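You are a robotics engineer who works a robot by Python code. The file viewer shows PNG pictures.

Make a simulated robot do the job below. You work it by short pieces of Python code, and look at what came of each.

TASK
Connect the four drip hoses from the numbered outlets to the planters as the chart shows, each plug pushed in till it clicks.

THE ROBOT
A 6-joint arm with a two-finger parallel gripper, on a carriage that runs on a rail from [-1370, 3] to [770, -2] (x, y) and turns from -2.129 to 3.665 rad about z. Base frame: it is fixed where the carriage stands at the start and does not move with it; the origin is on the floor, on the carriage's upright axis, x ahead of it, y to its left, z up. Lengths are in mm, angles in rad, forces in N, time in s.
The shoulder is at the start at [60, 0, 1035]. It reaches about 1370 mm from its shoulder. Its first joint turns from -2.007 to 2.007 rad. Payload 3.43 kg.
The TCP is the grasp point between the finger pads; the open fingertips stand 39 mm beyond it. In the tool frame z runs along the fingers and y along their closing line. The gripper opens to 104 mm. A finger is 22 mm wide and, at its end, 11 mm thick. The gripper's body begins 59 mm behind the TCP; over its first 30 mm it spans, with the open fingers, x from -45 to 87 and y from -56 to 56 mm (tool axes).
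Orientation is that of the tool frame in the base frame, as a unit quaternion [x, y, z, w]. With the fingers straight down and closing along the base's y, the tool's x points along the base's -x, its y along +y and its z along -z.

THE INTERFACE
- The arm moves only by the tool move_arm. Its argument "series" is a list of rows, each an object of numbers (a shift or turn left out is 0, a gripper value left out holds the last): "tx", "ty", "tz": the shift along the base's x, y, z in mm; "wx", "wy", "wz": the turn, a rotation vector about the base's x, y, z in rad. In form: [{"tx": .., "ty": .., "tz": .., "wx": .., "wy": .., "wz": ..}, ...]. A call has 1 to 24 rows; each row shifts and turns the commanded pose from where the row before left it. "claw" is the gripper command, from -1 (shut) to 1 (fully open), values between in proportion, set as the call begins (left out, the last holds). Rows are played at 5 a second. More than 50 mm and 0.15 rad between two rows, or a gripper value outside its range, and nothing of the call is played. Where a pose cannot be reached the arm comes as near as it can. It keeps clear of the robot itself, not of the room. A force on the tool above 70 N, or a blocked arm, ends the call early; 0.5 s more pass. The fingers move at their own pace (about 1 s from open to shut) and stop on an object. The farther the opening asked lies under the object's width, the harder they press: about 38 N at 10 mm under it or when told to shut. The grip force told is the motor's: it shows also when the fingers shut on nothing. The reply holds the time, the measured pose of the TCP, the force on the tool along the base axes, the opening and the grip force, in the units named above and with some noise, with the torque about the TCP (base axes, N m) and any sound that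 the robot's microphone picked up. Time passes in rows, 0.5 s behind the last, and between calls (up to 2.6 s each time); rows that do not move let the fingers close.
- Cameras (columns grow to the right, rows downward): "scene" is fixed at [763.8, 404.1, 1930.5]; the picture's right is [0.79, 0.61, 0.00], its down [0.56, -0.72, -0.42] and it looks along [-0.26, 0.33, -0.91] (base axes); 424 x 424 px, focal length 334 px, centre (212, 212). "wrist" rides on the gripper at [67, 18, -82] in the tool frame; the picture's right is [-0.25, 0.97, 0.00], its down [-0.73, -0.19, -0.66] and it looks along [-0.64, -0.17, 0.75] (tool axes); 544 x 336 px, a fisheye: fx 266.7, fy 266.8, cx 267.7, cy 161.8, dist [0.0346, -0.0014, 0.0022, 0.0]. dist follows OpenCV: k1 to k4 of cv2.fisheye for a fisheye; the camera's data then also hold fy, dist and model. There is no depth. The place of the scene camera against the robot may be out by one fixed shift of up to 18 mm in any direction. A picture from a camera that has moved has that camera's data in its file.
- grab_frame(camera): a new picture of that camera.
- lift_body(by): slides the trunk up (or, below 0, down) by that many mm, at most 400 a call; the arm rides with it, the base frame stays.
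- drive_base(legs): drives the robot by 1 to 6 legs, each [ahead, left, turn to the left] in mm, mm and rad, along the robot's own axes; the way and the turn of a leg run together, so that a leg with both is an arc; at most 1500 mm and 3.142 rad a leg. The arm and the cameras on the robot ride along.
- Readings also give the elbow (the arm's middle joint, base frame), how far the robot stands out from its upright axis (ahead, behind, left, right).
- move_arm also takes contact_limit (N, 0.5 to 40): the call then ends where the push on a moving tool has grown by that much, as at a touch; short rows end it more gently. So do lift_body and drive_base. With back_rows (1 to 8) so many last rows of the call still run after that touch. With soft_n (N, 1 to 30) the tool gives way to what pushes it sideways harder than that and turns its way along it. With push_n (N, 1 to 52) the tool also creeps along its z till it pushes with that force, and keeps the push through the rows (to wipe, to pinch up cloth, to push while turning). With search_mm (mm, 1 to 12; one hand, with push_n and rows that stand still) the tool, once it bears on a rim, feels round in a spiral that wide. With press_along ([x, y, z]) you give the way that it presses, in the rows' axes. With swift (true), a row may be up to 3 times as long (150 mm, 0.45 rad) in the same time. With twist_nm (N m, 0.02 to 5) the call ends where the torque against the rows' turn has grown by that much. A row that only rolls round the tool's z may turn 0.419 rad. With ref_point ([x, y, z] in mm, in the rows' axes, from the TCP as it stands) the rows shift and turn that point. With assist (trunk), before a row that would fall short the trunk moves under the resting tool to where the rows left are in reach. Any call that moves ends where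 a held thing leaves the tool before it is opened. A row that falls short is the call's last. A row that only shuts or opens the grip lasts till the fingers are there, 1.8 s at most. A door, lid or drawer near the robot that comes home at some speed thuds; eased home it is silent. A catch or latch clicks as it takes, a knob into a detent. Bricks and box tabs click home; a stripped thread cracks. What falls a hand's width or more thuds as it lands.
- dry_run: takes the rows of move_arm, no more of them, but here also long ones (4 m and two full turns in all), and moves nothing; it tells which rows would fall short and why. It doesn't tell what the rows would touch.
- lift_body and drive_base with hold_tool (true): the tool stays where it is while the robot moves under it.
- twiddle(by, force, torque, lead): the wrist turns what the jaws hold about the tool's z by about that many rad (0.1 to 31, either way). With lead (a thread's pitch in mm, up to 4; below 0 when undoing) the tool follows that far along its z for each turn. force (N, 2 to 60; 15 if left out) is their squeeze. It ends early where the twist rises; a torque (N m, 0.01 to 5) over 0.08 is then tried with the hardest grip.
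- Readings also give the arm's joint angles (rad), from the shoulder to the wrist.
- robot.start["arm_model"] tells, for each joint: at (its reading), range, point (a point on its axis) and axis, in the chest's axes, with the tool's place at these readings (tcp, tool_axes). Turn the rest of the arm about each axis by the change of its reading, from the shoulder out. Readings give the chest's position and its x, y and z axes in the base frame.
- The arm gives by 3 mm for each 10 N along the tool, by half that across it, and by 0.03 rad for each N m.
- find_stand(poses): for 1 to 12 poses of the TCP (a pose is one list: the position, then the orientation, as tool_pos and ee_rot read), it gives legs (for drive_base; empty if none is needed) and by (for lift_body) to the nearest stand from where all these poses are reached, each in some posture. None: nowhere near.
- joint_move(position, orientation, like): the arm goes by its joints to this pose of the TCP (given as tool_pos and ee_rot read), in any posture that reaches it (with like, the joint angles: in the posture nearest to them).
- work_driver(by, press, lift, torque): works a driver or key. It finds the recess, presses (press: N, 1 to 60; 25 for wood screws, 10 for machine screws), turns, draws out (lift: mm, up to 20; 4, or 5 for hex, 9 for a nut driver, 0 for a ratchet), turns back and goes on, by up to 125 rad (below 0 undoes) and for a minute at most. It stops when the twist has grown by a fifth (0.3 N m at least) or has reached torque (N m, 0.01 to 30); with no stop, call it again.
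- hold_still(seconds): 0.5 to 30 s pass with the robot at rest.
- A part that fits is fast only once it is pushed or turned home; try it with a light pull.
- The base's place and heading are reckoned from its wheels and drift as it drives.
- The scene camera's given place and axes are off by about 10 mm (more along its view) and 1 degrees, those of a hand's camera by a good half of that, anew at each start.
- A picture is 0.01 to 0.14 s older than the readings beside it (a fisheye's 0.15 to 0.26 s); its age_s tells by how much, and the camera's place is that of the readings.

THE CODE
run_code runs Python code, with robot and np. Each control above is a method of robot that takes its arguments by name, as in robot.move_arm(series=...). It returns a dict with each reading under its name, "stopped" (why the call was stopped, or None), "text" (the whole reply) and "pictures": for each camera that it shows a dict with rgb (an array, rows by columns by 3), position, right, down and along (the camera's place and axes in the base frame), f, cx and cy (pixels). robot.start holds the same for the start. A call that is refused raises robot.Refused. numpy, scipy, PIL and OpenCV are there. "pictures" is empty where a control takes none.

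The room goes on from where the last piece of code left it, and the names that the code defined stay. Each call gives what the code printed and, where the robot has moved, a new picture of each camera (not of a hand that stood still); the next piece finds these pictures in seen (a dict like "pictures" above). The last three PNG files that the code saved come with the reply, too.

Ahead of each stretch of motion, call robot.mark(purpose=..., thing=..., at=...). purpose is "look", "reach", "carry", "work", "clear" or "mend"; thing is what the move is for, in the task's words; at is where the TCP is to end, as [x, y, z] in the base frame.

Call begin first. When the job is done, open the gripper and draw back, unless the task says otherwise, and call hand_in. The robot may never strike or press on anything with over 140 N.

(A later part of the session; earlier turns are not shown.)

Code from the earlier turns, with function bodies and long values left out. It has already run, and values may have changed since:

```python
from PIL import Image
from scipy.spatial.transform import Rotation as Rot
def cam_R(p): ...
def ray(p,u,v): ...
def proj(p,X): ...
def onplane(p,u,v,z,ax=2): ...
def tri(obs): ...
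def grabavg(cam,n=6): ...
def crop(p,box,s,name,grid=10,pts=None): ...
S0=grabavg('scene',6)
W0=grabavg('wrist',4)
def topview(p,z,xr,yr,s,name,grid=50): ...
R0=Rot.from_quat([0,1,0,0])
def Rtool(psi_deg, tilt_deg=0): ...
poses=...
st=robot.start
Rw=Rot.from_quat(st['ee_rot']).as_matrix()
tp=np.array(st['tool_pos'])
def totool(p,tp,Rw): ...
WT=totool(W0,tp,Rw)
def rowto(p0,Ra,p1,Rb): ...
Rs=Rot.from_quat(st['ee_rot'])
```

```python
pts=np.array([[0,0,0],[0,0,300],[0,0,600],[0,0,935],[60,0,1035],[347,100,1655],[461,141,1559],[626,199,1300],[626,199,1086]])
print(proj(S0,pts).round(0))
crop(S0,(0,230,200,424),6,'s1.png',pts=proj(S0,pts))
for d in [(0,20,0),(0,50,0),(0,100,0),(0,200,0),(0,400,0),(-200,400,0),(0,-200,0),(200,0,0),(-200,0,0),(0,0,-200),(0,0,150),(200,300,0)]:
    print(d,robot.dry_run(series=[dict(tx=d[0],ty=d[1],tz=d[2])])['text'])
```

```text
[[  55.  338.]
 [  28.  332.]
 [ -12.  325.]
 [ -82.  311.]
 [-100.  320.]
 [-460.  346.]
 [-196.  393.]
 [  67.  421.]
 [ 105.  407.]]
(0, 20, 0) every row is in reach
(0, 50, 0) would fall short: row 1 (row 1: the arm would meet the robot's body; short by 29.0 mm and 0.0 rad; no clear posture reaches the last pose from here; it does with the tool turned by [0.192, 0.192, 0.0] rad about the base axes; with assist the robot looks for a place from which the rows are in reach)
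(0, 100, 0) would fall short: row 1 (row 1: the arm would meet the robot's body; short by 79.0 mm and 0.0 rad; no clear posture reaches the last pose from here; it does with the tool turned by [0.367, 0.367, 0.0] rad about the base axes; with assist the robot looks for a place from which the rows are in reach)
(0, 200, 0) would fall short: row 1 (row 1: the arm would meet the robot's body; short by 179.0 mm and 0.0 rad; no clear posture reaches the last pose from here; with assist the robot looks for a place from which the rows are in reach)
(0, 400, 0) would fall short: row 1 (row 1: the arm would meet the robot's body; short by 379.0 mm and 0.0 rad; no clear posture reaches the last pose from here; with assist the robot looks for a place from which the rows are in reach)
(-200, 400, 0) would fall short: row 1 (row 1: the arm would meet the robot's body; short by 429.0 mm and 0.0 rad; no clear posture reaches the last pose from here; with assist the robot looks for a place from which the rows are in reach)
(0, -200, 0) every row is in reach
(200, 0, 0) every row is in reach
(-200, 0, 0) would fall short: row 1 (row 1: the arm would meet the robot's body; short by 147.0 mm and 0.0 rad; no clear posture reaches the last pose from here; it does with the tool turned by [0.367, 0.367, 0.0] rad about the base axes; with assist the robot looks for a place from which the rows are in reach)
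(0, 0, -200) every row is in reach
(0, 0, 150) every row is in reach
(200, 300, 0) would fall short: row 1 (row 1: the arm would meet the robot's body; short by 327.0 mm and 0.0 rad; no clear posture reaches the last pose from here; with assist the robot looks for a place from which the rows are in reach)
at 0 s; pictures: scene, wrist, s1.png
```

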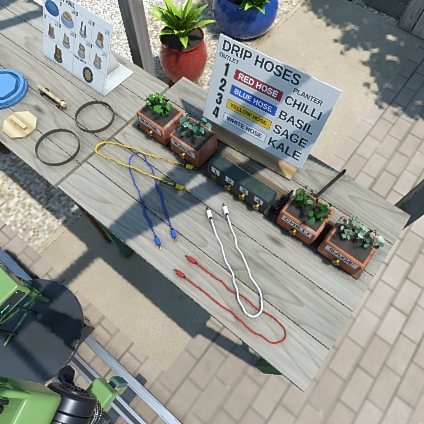

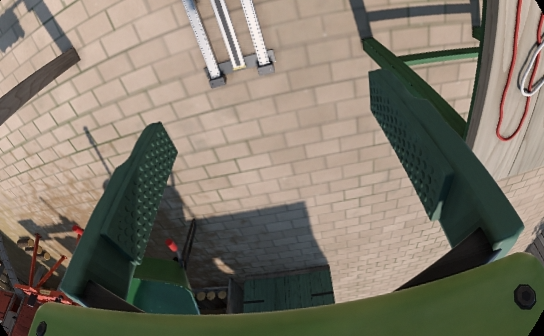

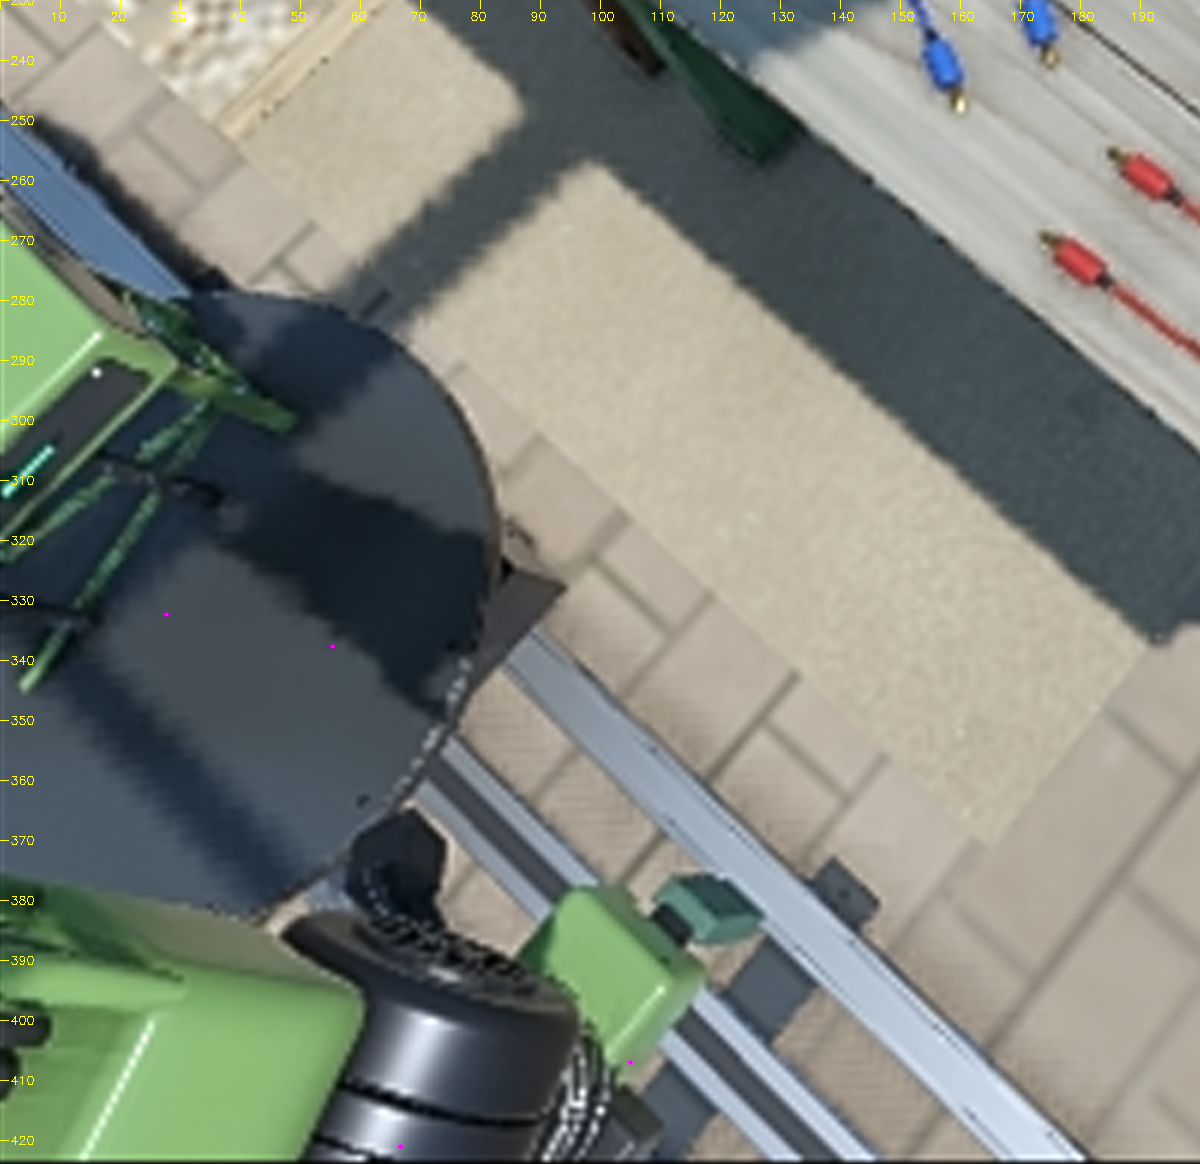

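```python
import re
sh=np.array([60,0,0.])
def swing(rad,z,a0,a1,n=20):
    rows=[]; p=tp.copy(); R=Rs
    azs=np.linspace(a0,a1,n)
    for a in azs:
        q=sh+np.array([rad*np.cos(np.radians(a)),rad*np.sin(np.radians(a)),z]); Rq=Rtool(a,0)
        rows.append(rowto(p,R,q,Rq)); p=q;R=Rq
    t=robot.dry_run(series=rows)['text']
    m=re.search(r'row (\d+):',t)
    return (azs[int(m.group(1))-1] if m else None), t[:230]
for rad in (550,700,850,1000):
    for z in (890,1000):
        print(rad,z,swing(rad,z,10,86),'\n     ',swing(rad,z,10,-104)[0])
```

```text
550 890 (np.float64(22.0), "would fall short: row 4, 5, 6, 7, 8, 9, 10, 11, 12, 13, 14, 15, 16, 17, 18, 19, 20 (row 4: the arm would meet the robot's body; short by 8.0 mm and 0.017 rad; another posture of the arm reaches the last pose; with assist the robot") 
      -26.0
550 1000 (np.float64(22.0), "would fall short: row 4, 5, 6, 7, 8, 9, 10, 11, 12, 13, 14, 15, 16, 17, 18, 19, 20 (row 4: the arm would meet the robot's body; short by 10.0 mm and 0.017 rad; another posture of the arm reaches the last pose; with assist the robo") 
      -26.0
700 890 (np.float64(22.0), "would fall short: row 4, 5, 6, 7, 8, 9, 10, 11, 12, 13, 14, 15, 16, 17, 18, 19, 20 (row 4: the arm would meet the robot's body; short by 9.0 mm and 0.017 rad; another posture of the arm reaches the last pose; with assist the robot") 
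      -26.0
700 1000 (np.float64(22.0), "would fall short: row 4, 5, 6, 7, 8, 9, 10, 11, 12, 13, 14, 15, 16, 17, 18, 19, 20 (row 4: the arm would meet the robot's body; short by 10.0 mm and 0.017 rad; another posture of the arm reaches the last pose; with assist the robo") 
      -26.0
850 890 (np.float64(22.0), "would fall short: row 4, 5, 6, 7, 8, 9, 10, 11, 12, 13, 14, 15, 16, 17, 18, 19, 20 (row 4: the arm would meet the robot's body; short by 13.0 mm and 0.017 rad; another posture of the arm reaches the last pose; with assist the robo") 
      -26.0
850 1000 (np.float64(22.0), "would fall short: row 4, 5, 6, 7, 8, 9, 10, 11, 12, 13, 14, 15, 16, 17, 18, 19, 20 (row 4: the arm would meet the robot's body; short by 12.0 mm and 0.017 rad; another posture of the arm reaches the last pose; with assist the robo") 
      -26.0
1000 890 (np.float64(22.0), "would fall short: row 4, 5, 6, 7, 8, 9, 10, 11, 12, 13, 14, 15, 16, 17, 18, 19, 20 (row 4: the arm would meet the robot's body; short by 13.0 mm and 0.017 rad; another posture of the arm reaches the last pose; with assist the robo") 
      -26.0
1000 1000 (np.float64(22.0), "would fall short: row 4, 5, 6, 7, 8, 9, 10, 11, 12, 13, 14, 15, 16, 17, 18, 19, 20 (row 4: the arm would meet the robot's body; short by 13.0 mm and 0.017 rad; another posture of the arm reaches the last pose; with assist the robo") 
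      -26.0
at 0 s; pictures: scene, wrist
```

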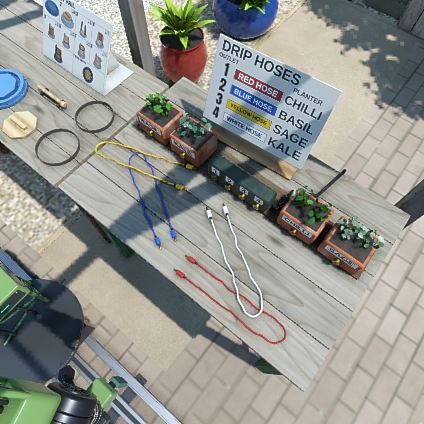

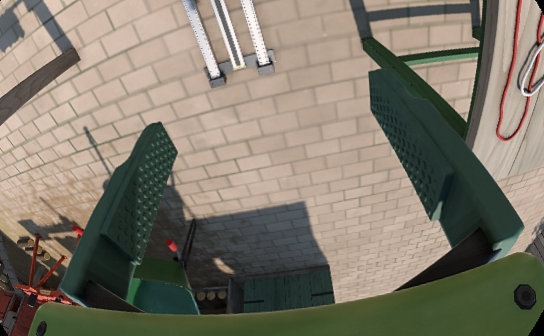

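```python
LOG=[]; PICS={}
def upd(r,show=True):
    global cur
    cur=r; LOG.append({k:v for k,v in r.items() if k!='pictures'})
    if show:
        R=Rot.from_quat(r['ee_rot']).as_matrix()
        psi=np.degrees(np.arctan2(-R[0,1],R[1,1])); 
        print('t',r['time_s'],'pos',r['tool_pos'],'psi %.1f'%psi,'z',R[:,2].round(3),'F',r['contact_force'],'M',r['moment'],'w',r['width'],'grip',r['grip_force'],'j1',r['joint angles'][0],'stopped:',r['stopped'])
        extra=[l for l in r['text'].split('\n') if not any(l.startswith(k) for k in ['time_s','tool_pos','ee_rot','contact_force','moment','width','grip_force','joint angles','elbow','trunk travel','stands out','chest','robot x'])]
        if extra: print('   ',extra)
    return r
def snap(name,n=4):
    p=grabavg('wrist',n); p['tp']=np.array(cur['tool_pos']); p['q']=np.array(cur['ee_rot']); p['w']=cur['width']; PICS[name]=p; return p
robot.mark(purpose='reach',thing='yellow hose',at=[41,655,1086])
r=upd(robot.drive_base(legs=[[0,0,1.2]]))
print(r['text'])
P=snap('a'); crop(P,(0,0,544,336),2.6,'w0.png',grid=20)
```

```text
t 3.5 pos [28.3, 656.8, 1085.2] psi 70.0 z [ 0.002  0.001 -1.   ] F [0.2, 0.1, -0.6] M [0.03, 0.02, 0.01] w 104.2 grip 0.1 j1 -0.339 stopped: None
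time_s: 3.5
tool_pos: [28.3, 656.8, 1085.2]
ee_rot: [-0.574, 0.819, 0.0, 0.001]
contact_force: [0.2, 0.1, -0.6]
moment: [0.03, 0.02, 0.01]
width: 104.2
grip_force: 0.1
joint angles: [-0.339, 0.389, 0.0, 2.159, -0.002, 0.592, 0.339]
elbow: [24.5, 363.7, 1655.2]
trunk travel left (down, up): [-650.0, 340.0]
robot x, y, heading: [0.3, -0.2, 1.224]
stands out: [697.0, 671.0, 1550.0, 986.0]
chest position: [-0.0, -0.3, 1034.4]
chest axes: [[0.3426, 0.9395, 0.0], [-0.9395, 0.3426, 0.0001], [0.0001, 0.0, 1.0]]
at 3 s; pictures: scene, wrist, w0.png
```

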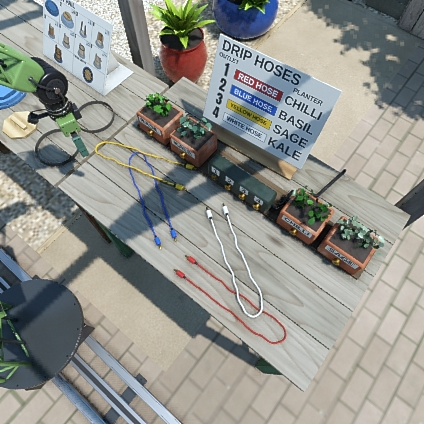

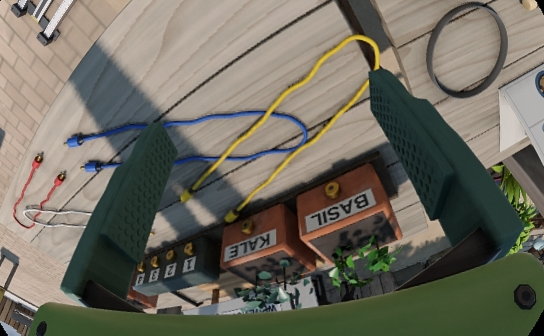

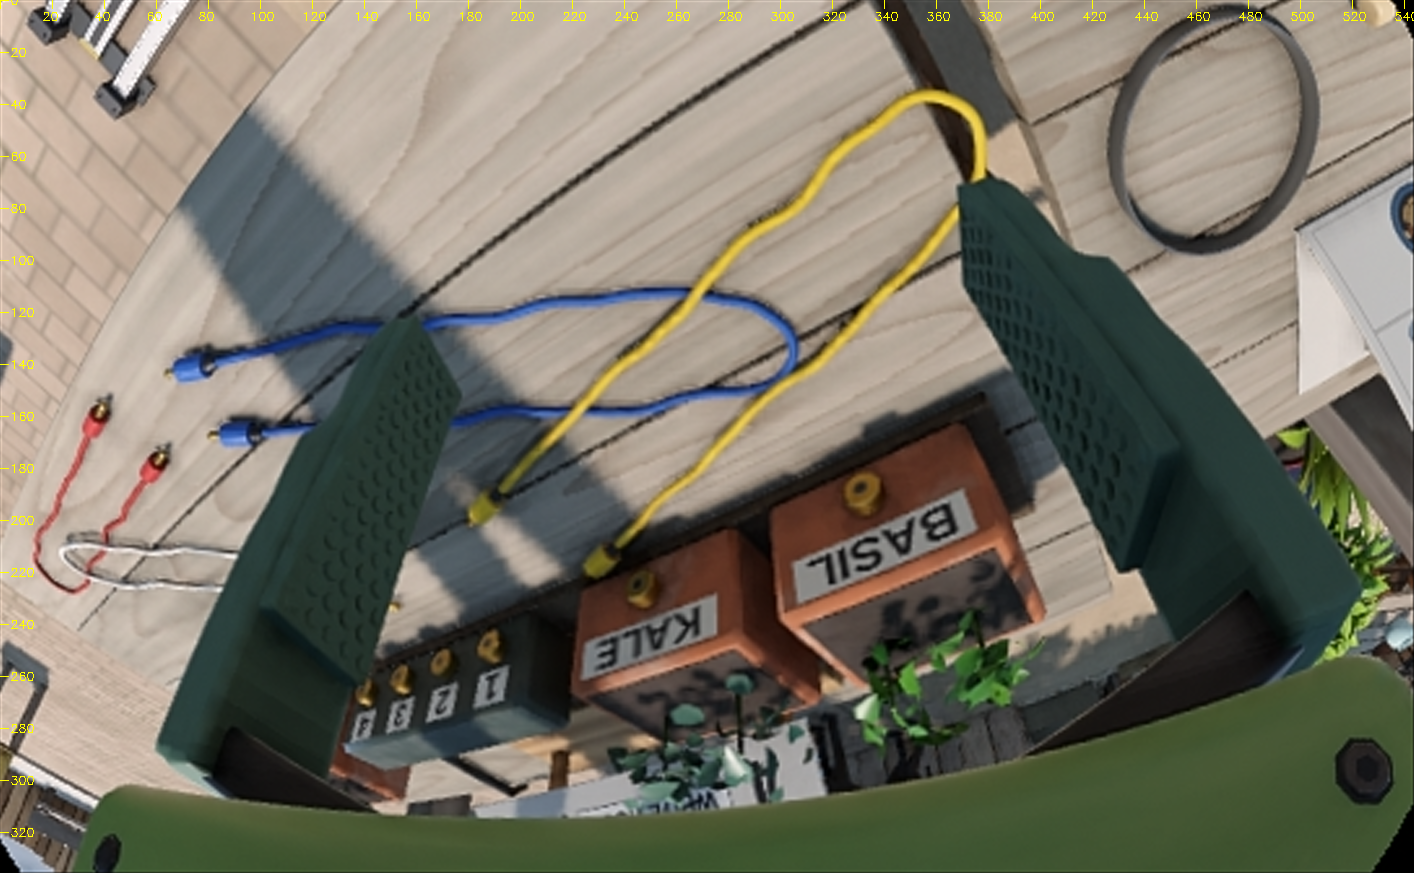

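```python
P=PICS['a']
crop(P,(125,165,275,295),10,'w0.png')
crop(P,(20,120,130,230),10,'w1.png')
S1=grabavg('scene',4)
crop(S1,(0,30,140,170),9,'s1.png',pts=proj(S1,[cur['tool_pos']]))
```

```text
at 3 s; pictures: w0.png, w1.png, s1.png
```

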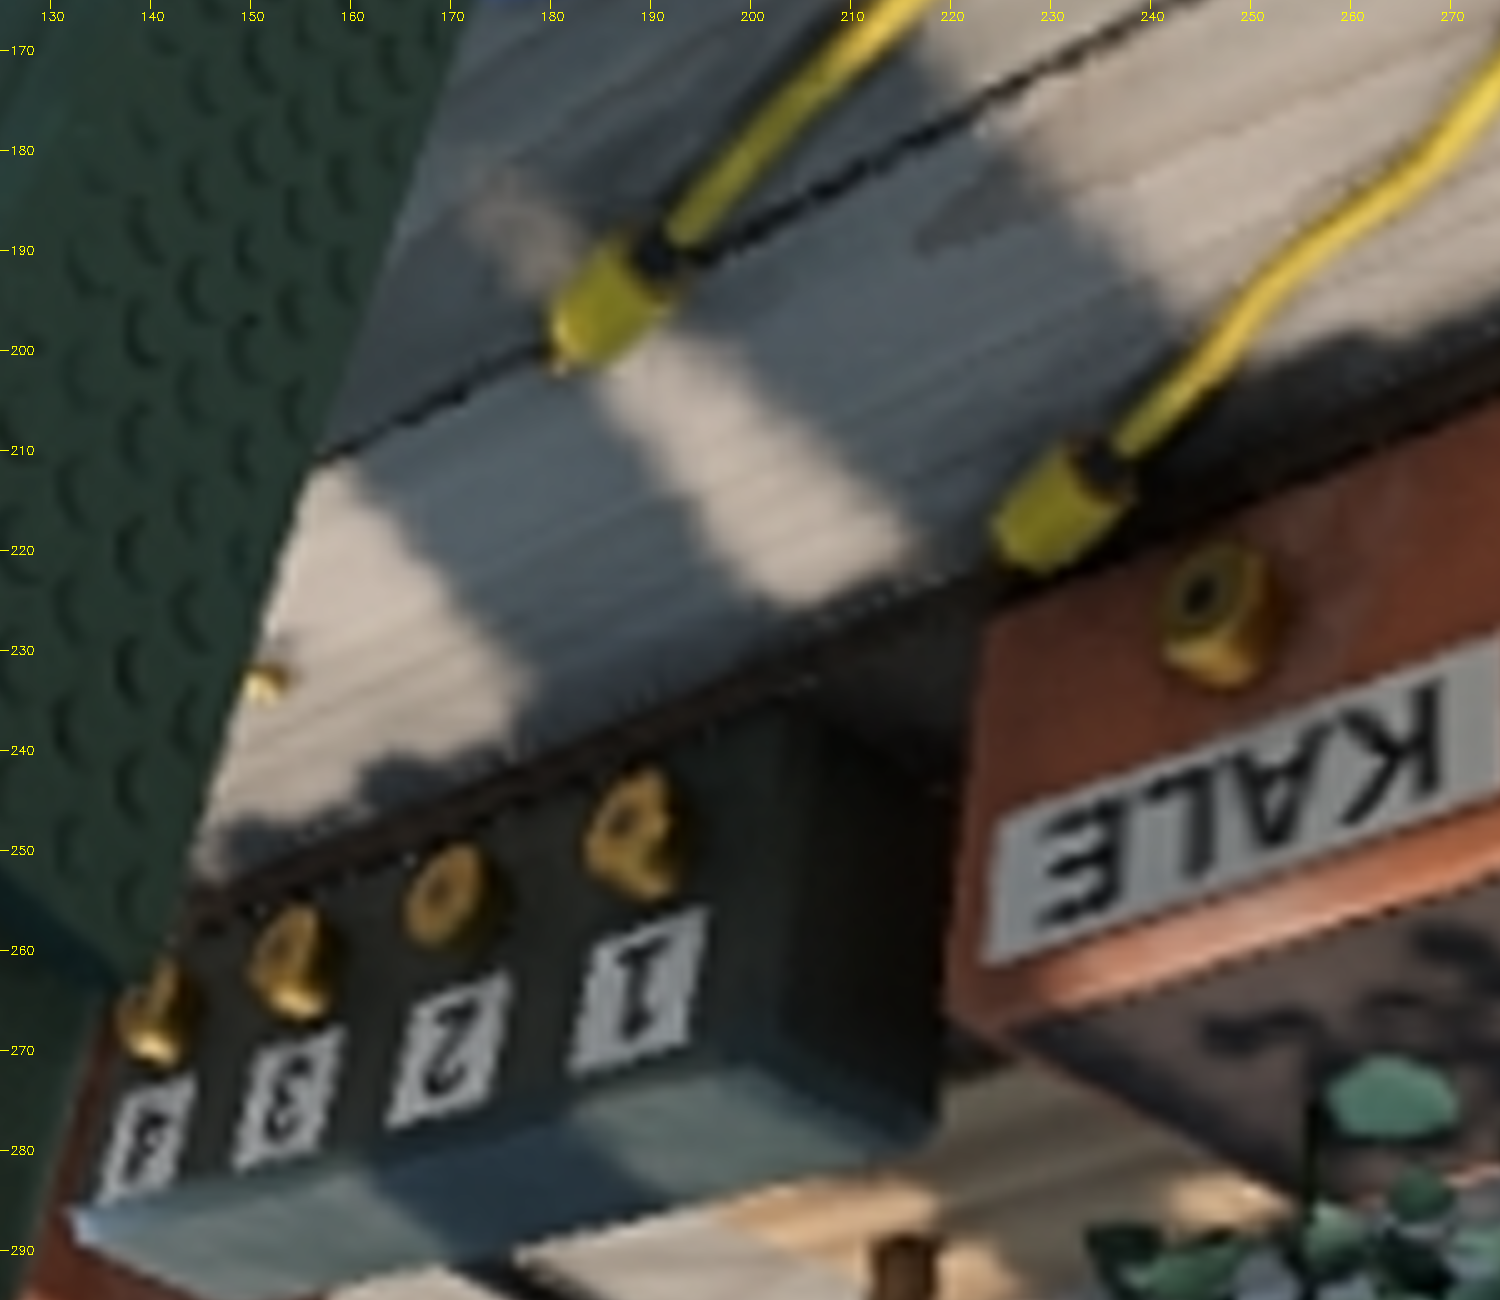

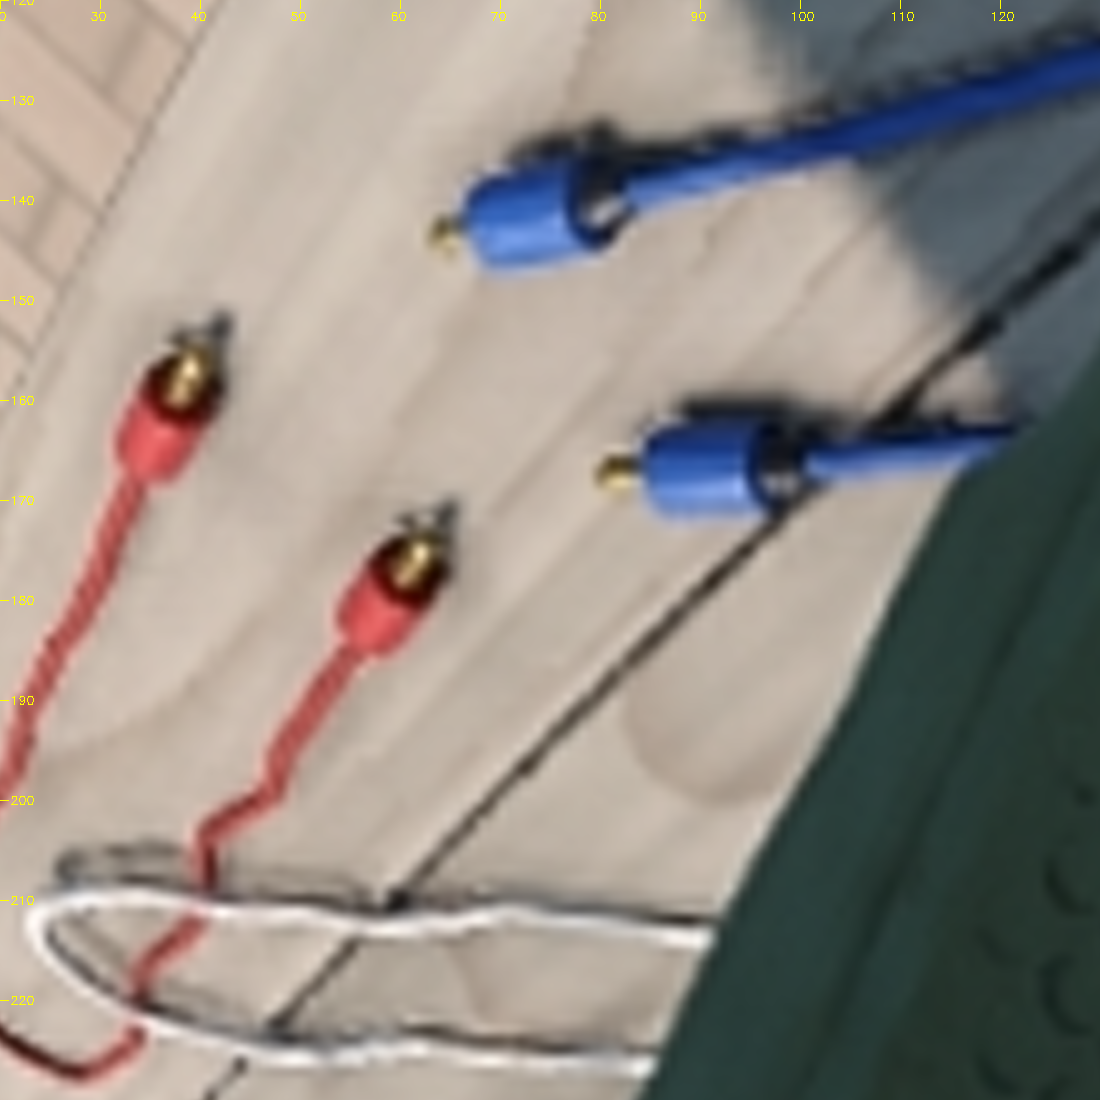

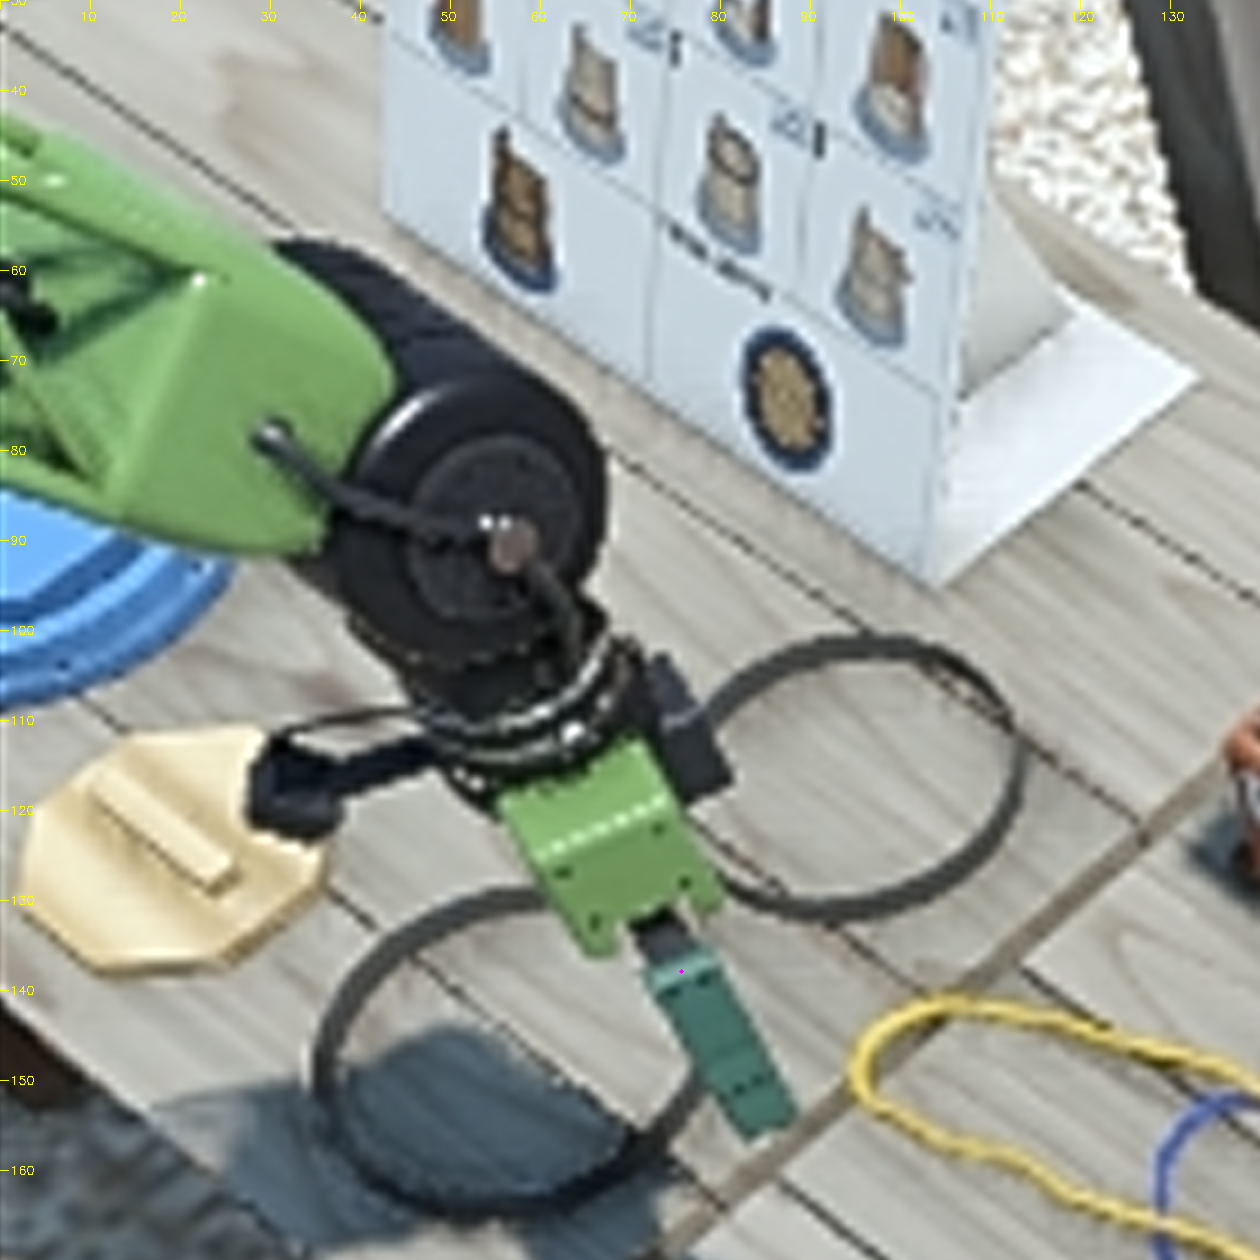

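```python
crop(S0,(140,225,210,290),18,'s1.png',grid=5)
crop(P,(290,140,410,250),10,'w0.png')
C=dict(Y1=((189.2,165.8),(230.6,216.2)),Y2=((179,186.6),(186.3,195)),B1=((173,233.6),(91,166.8)),B2=((157,240.6),(73.5,141.5)),R1=((191,259.3),(59.3,179.7)),R2=((180,273.5),(36.8,161.5)),
 kale=((182.0,155.2),(245,224.4)),o1=((213,178),(187.6,247.3)),o2=((226.5,187.4),(169,254.3)),o3=((240.7,197),(153,260)),basil=((149.7,133.3),(331.7,187.3)),
 kaleTR=((196.5,151.3),(221,267)),kaleBR=((197.5,166.5),(224,225.5)))
for k,(a,b) in C.items():
    X,res=tri([(S0,*a),(P,*b)]); print(k,X.round(1),res)
```

```text
Y1 [273.5 893.5 864. ] [array([-0.3,  0.9]), array([1.3, 1.3])]
Y2 [300.4 802.1 864.4] [array([-0.3,  0.6]), array([0.9, 1.1])]
B1 [402.6 649.8 864.8] [array([-0.3,  0.3]), array([0.5, 0.6])]
B2 [376.9 597.  866.7] [array([-0.3,  0.3]), array([0.5, 0.7])]
R1 [508.8 618.8 864.1] [array([-0., -0.]), array([0., 0.])]
R2 [510.8 559.6 863.7] [array([-0.1,  0.1]), array([0.1, 0.2])]
kale [238.3 897.1 895.7] [array([-0.3,  1.3]), array([1.9, 1.9])]
o1 [387.9 892.8 896.7] [array([-0.1,  0.4]), array([0.6, 0.6])]
o2 [449.3 891.7 897.4] [array([-0.1,  0.3]), array([0.4, 0.4])]
o3 [511.3 891.6 897.2] [array([-0.1,  0.3]), array([0.4, 0.4])]
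basil [ 72.9 901.1 891.7] [array([-0.1,  1.1]), array([2. , 1.7])]
kaleTR [299.6 911.3 957.3] [array([-0.2,  1.4]), array([1.9, 1.9])]
kaleBR [301.9 907.9 866.9] [array([-0.3,  1.2]), array([1.6, 1.6])]
at 3 s; pictures: s1.png, w0.png
```

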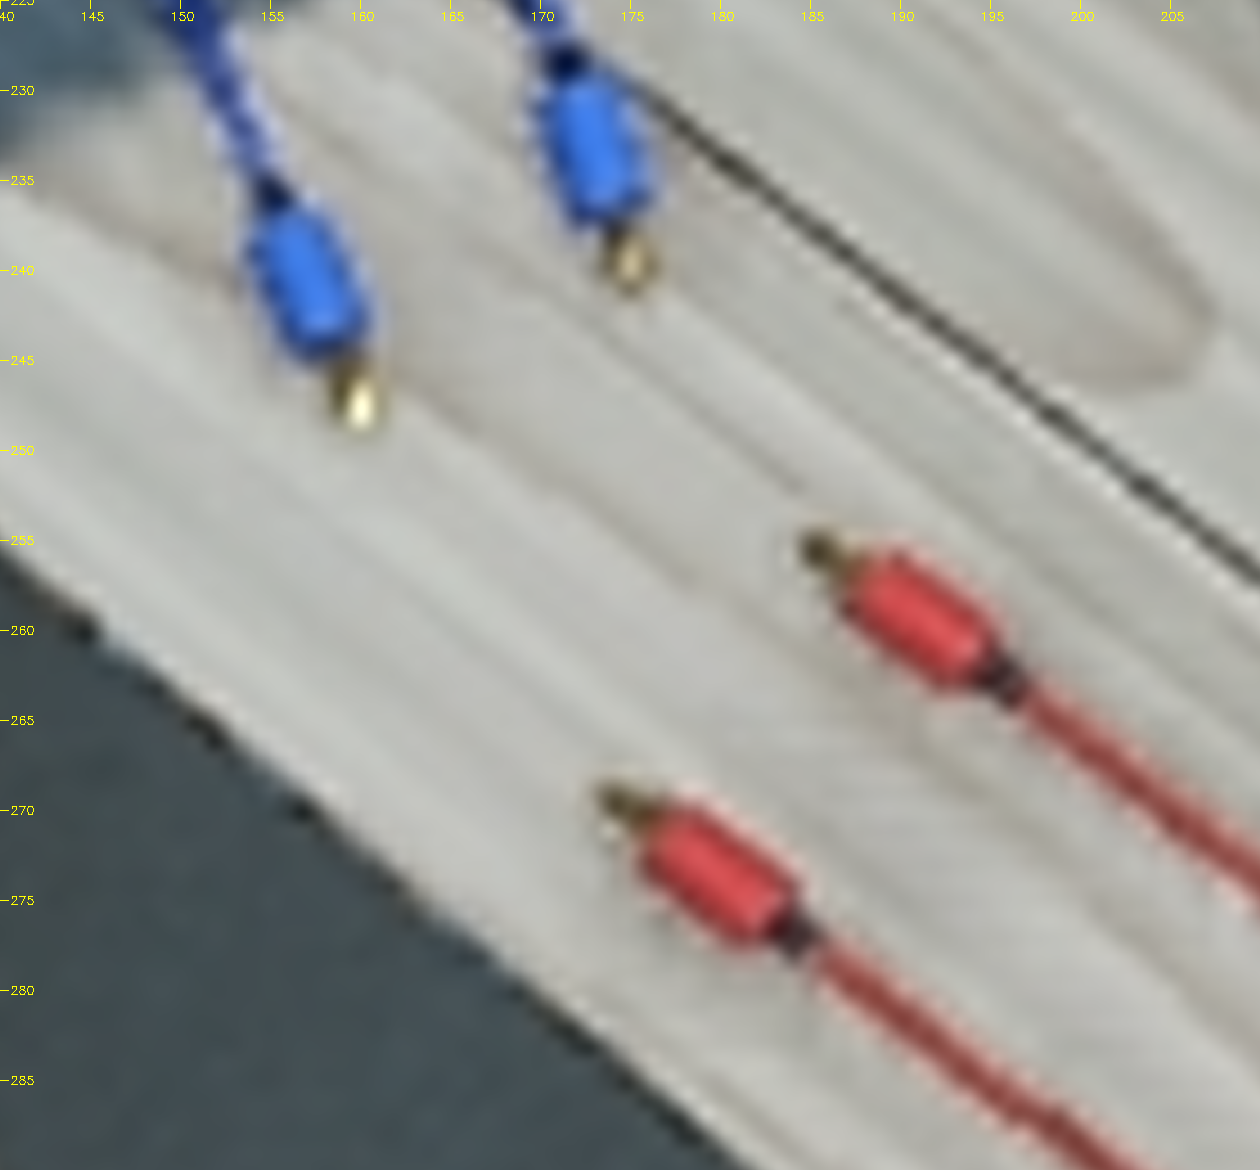

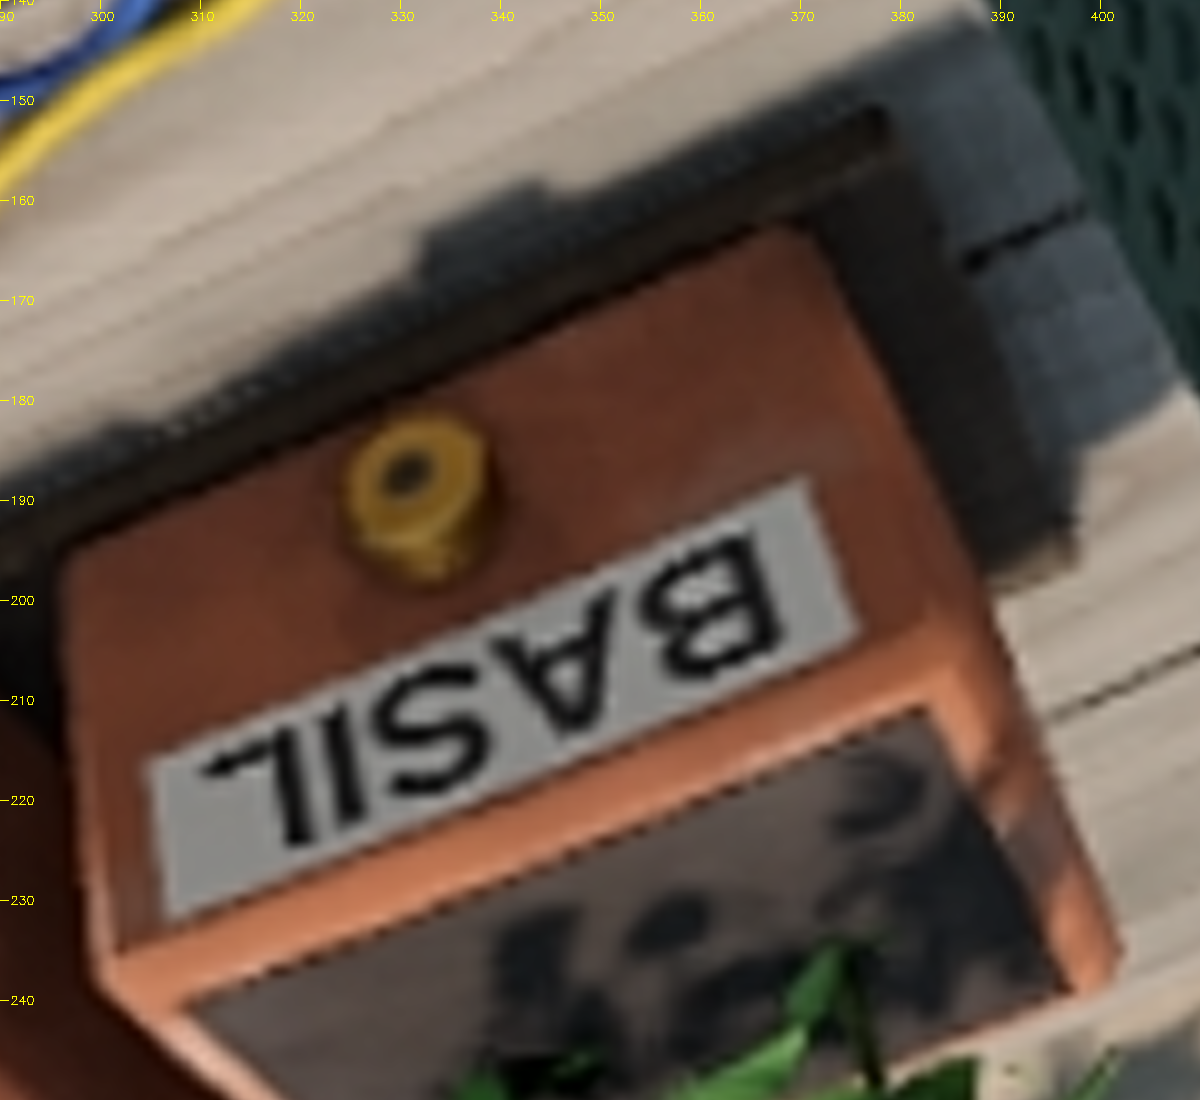

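```python
from scipy.spatial.transform import Slerp
from scipy.interpolate import CubicSpline, PchipInterpolator
def Rtool(psi,tilt=0,lean=0):
    # psi heading of tool -x; tilt>0 fingers point forward; lean>0 fingers point to the left of the heading
    return Rot.from_euler('z',psi,degrees=True)*Rot.from_euler('y',-tilt,degrees=True)*Rot.from_euler('x',lean,degrees=True)*R0
def curpose(): return np.array(cur['tool_pos'],float),Rot.from_quat(cur['ee_rot'])
def plan(wps,step=38,astep=0.12,nmin=2,start=None):
    p0,Ra=start or curpose()
    Ps=np.array([p0]+[np.array(w[0],float) for w in wps]); Rs_=Rot.concatenate([Ra]+[w[1] for w in wps])
    seg=[max(np.linalg.norm(Ps[i+1]-Ps[i])/step,(Rs_[i+1]*Rs_[i].inv()).magnitude()/astep,1e-3) for i in range(len(wps))]
    s=np.r_[0,np.cumsum(seg)]
    f=PchipInterpolator(s,Ps,axis=0) if len(wps)>1 else (lambda t:Ps[0]+np.outer(np.atleast_1d(t)/s[-1],Ps[1]-Ps[0]))
    sl=Slerp(s,Rs_)
    n=max(nmin,int(np.ceil(s[-1]))+(2 if s[-1]>2 else 0))
    while True:
        v=np.minimum(1,np.minimum(np.arange(1,n+1),np.arange(n,0,-1))/3.+0.05); t=np.r_[0,np.cumsum(v)]/v.sum()*s[-1]; t=np.clip(t,0,s[-1])
        X=f(t); Q=sl(t)
        rows=[rowto(X[i],Q[i],X[i+1],Q[i+1]) for i in range(n)]
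        if all(np.linalg.norm([r['tx'],r['ty'],r['tz']])<49 and np.linalg.norm([r['wx'],r['wy'],r['wz']])<0.147 for r in rows): break
        n+=1
    return rows
def claw(w): return float(np.clip(w/52.-1,-1,1))
def go(wps,w=None,step=38,astep=0.12,nmin=2,check=True,**kw):
    rows=plan(wps,step,astep,nmin)
    assert len(rows)<=24,len(rows)
    if check:
        t=robot.dry_run(series=rows)['text']
        if 'every row' not in t: raise RuntimeError(t)
    if w is not None: kw['claw']=claw(w)
    return upd(robot.move_arm(series=rows,**kw))
print(Rtool(18,0,6).as_matrix().round(2))
robot.mark(purpose='reach',thing='yellow hose',at=[205,865,903])
go([((185,830,1000),Rtool(20,0,6))],w=40)
P=snap('b'); crop(P,(0,0,544,336),2.6,'w0.png',grid=20)
```

```text
[[-0.95 -0.31 -0.03]
 [-0.31  0.95  0.1 ]
 [-0.    0.1  -0.99]]
t 5.9 pos [183.2, 829.4, 999.4] psi 19.9 z [-0.035  0.097 -0.995] F [0.3, -0.3, -0.6] M [0.01, -0.01, -0.01] w 39.5 grip 0.1 j1 -0.127 stopped: None
    ["joints allow a turn about the tool's z of: [2.094, -3.84]"]
at 6 s; pictures: scene, wrist, w0.png
```

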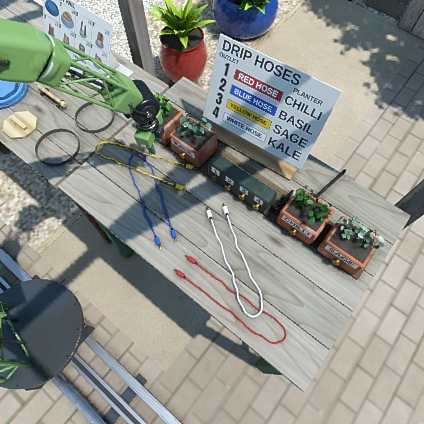

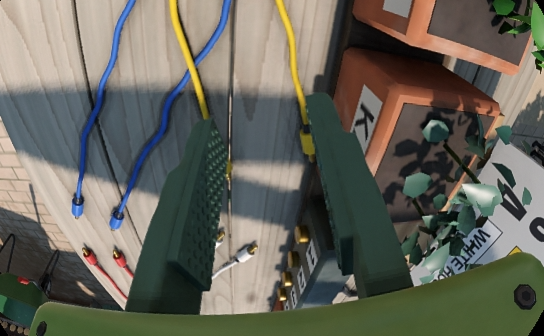

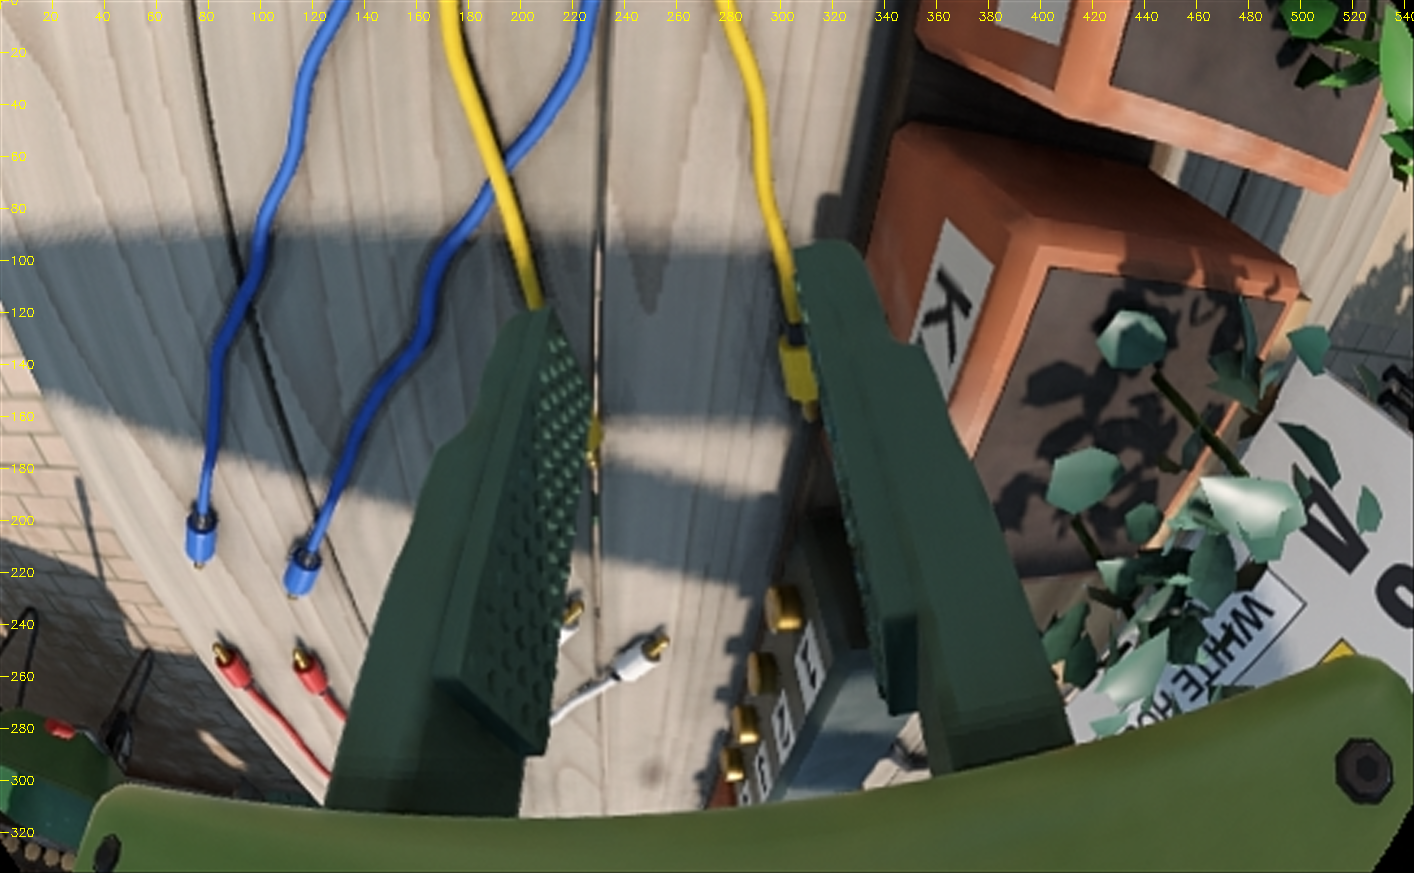

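```python
P=PICS['b']
def tool_cam(P): return totool(P,P['tp'],Rot.from_quat(P['q']).as_matrix())
WB=tool_cam(P); print(WB['position'],WB['right'],WB['along'])
for h in (19.75,21.75):
    print(h,[onplane(WB,*uv,-h,1).round(1) for uv in [(211.5,118),(228.5,152),(177.5,261),(209.5,290)]])
for h in (52,54):
    print(h,[onplane(WT,*uv,-h,1).round(1) for uv in [(159.5,121.5),(177.5,152),(101,233),(136,265)]])
a=topview(PICS['a'],855,(0,550),(560,940),2.5,None)
b=topview(PICS['b'],855,(0,550),(560,940),2.5,None)
Image.fromarray(a).save('ta.png'); Image.fromarray(b).save('tb.png')
crop(P,(160,80,410,310),5.5,'w0.png')
```

```text
[ 67.28461124  18.56273561 -83.4234136 ] [-0.25456073  0.96701137 -0.00184509] [-0.63512131 -0.16570435  0.75436848]
19.75 [array([ 15.9, -19.8,  13.6]), array([ -5.2, -19.8,  15.5]), array([ 13.7, -19.8, -52. ]), array([ -6.4, -19.8, -51.8])]
21.75 [array([ 13.2, -21.8,  18.7]), array([ -8.9, -21.8,  20.7]), array([ 10.9, -21.8, -50.3]), array([-10.3, -21.8, -50.2])]
52 [array([ 13.1, -52. ,  29.2]), array([ -8. , -52. ,  29.7]), array([ 14.3, -52. , -39. ]), array([ -6.6, -52. , -39.3])]
54 [array([ 11.6, -54. ,  32.3]), array([-10.1, -54. ,  32.8]), array([ 12.9, -54. , -37.8]), array([ -8.7, -54. , -38.2])]
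at 6 s; pictures: ta.png, tb.png, w0.png
```

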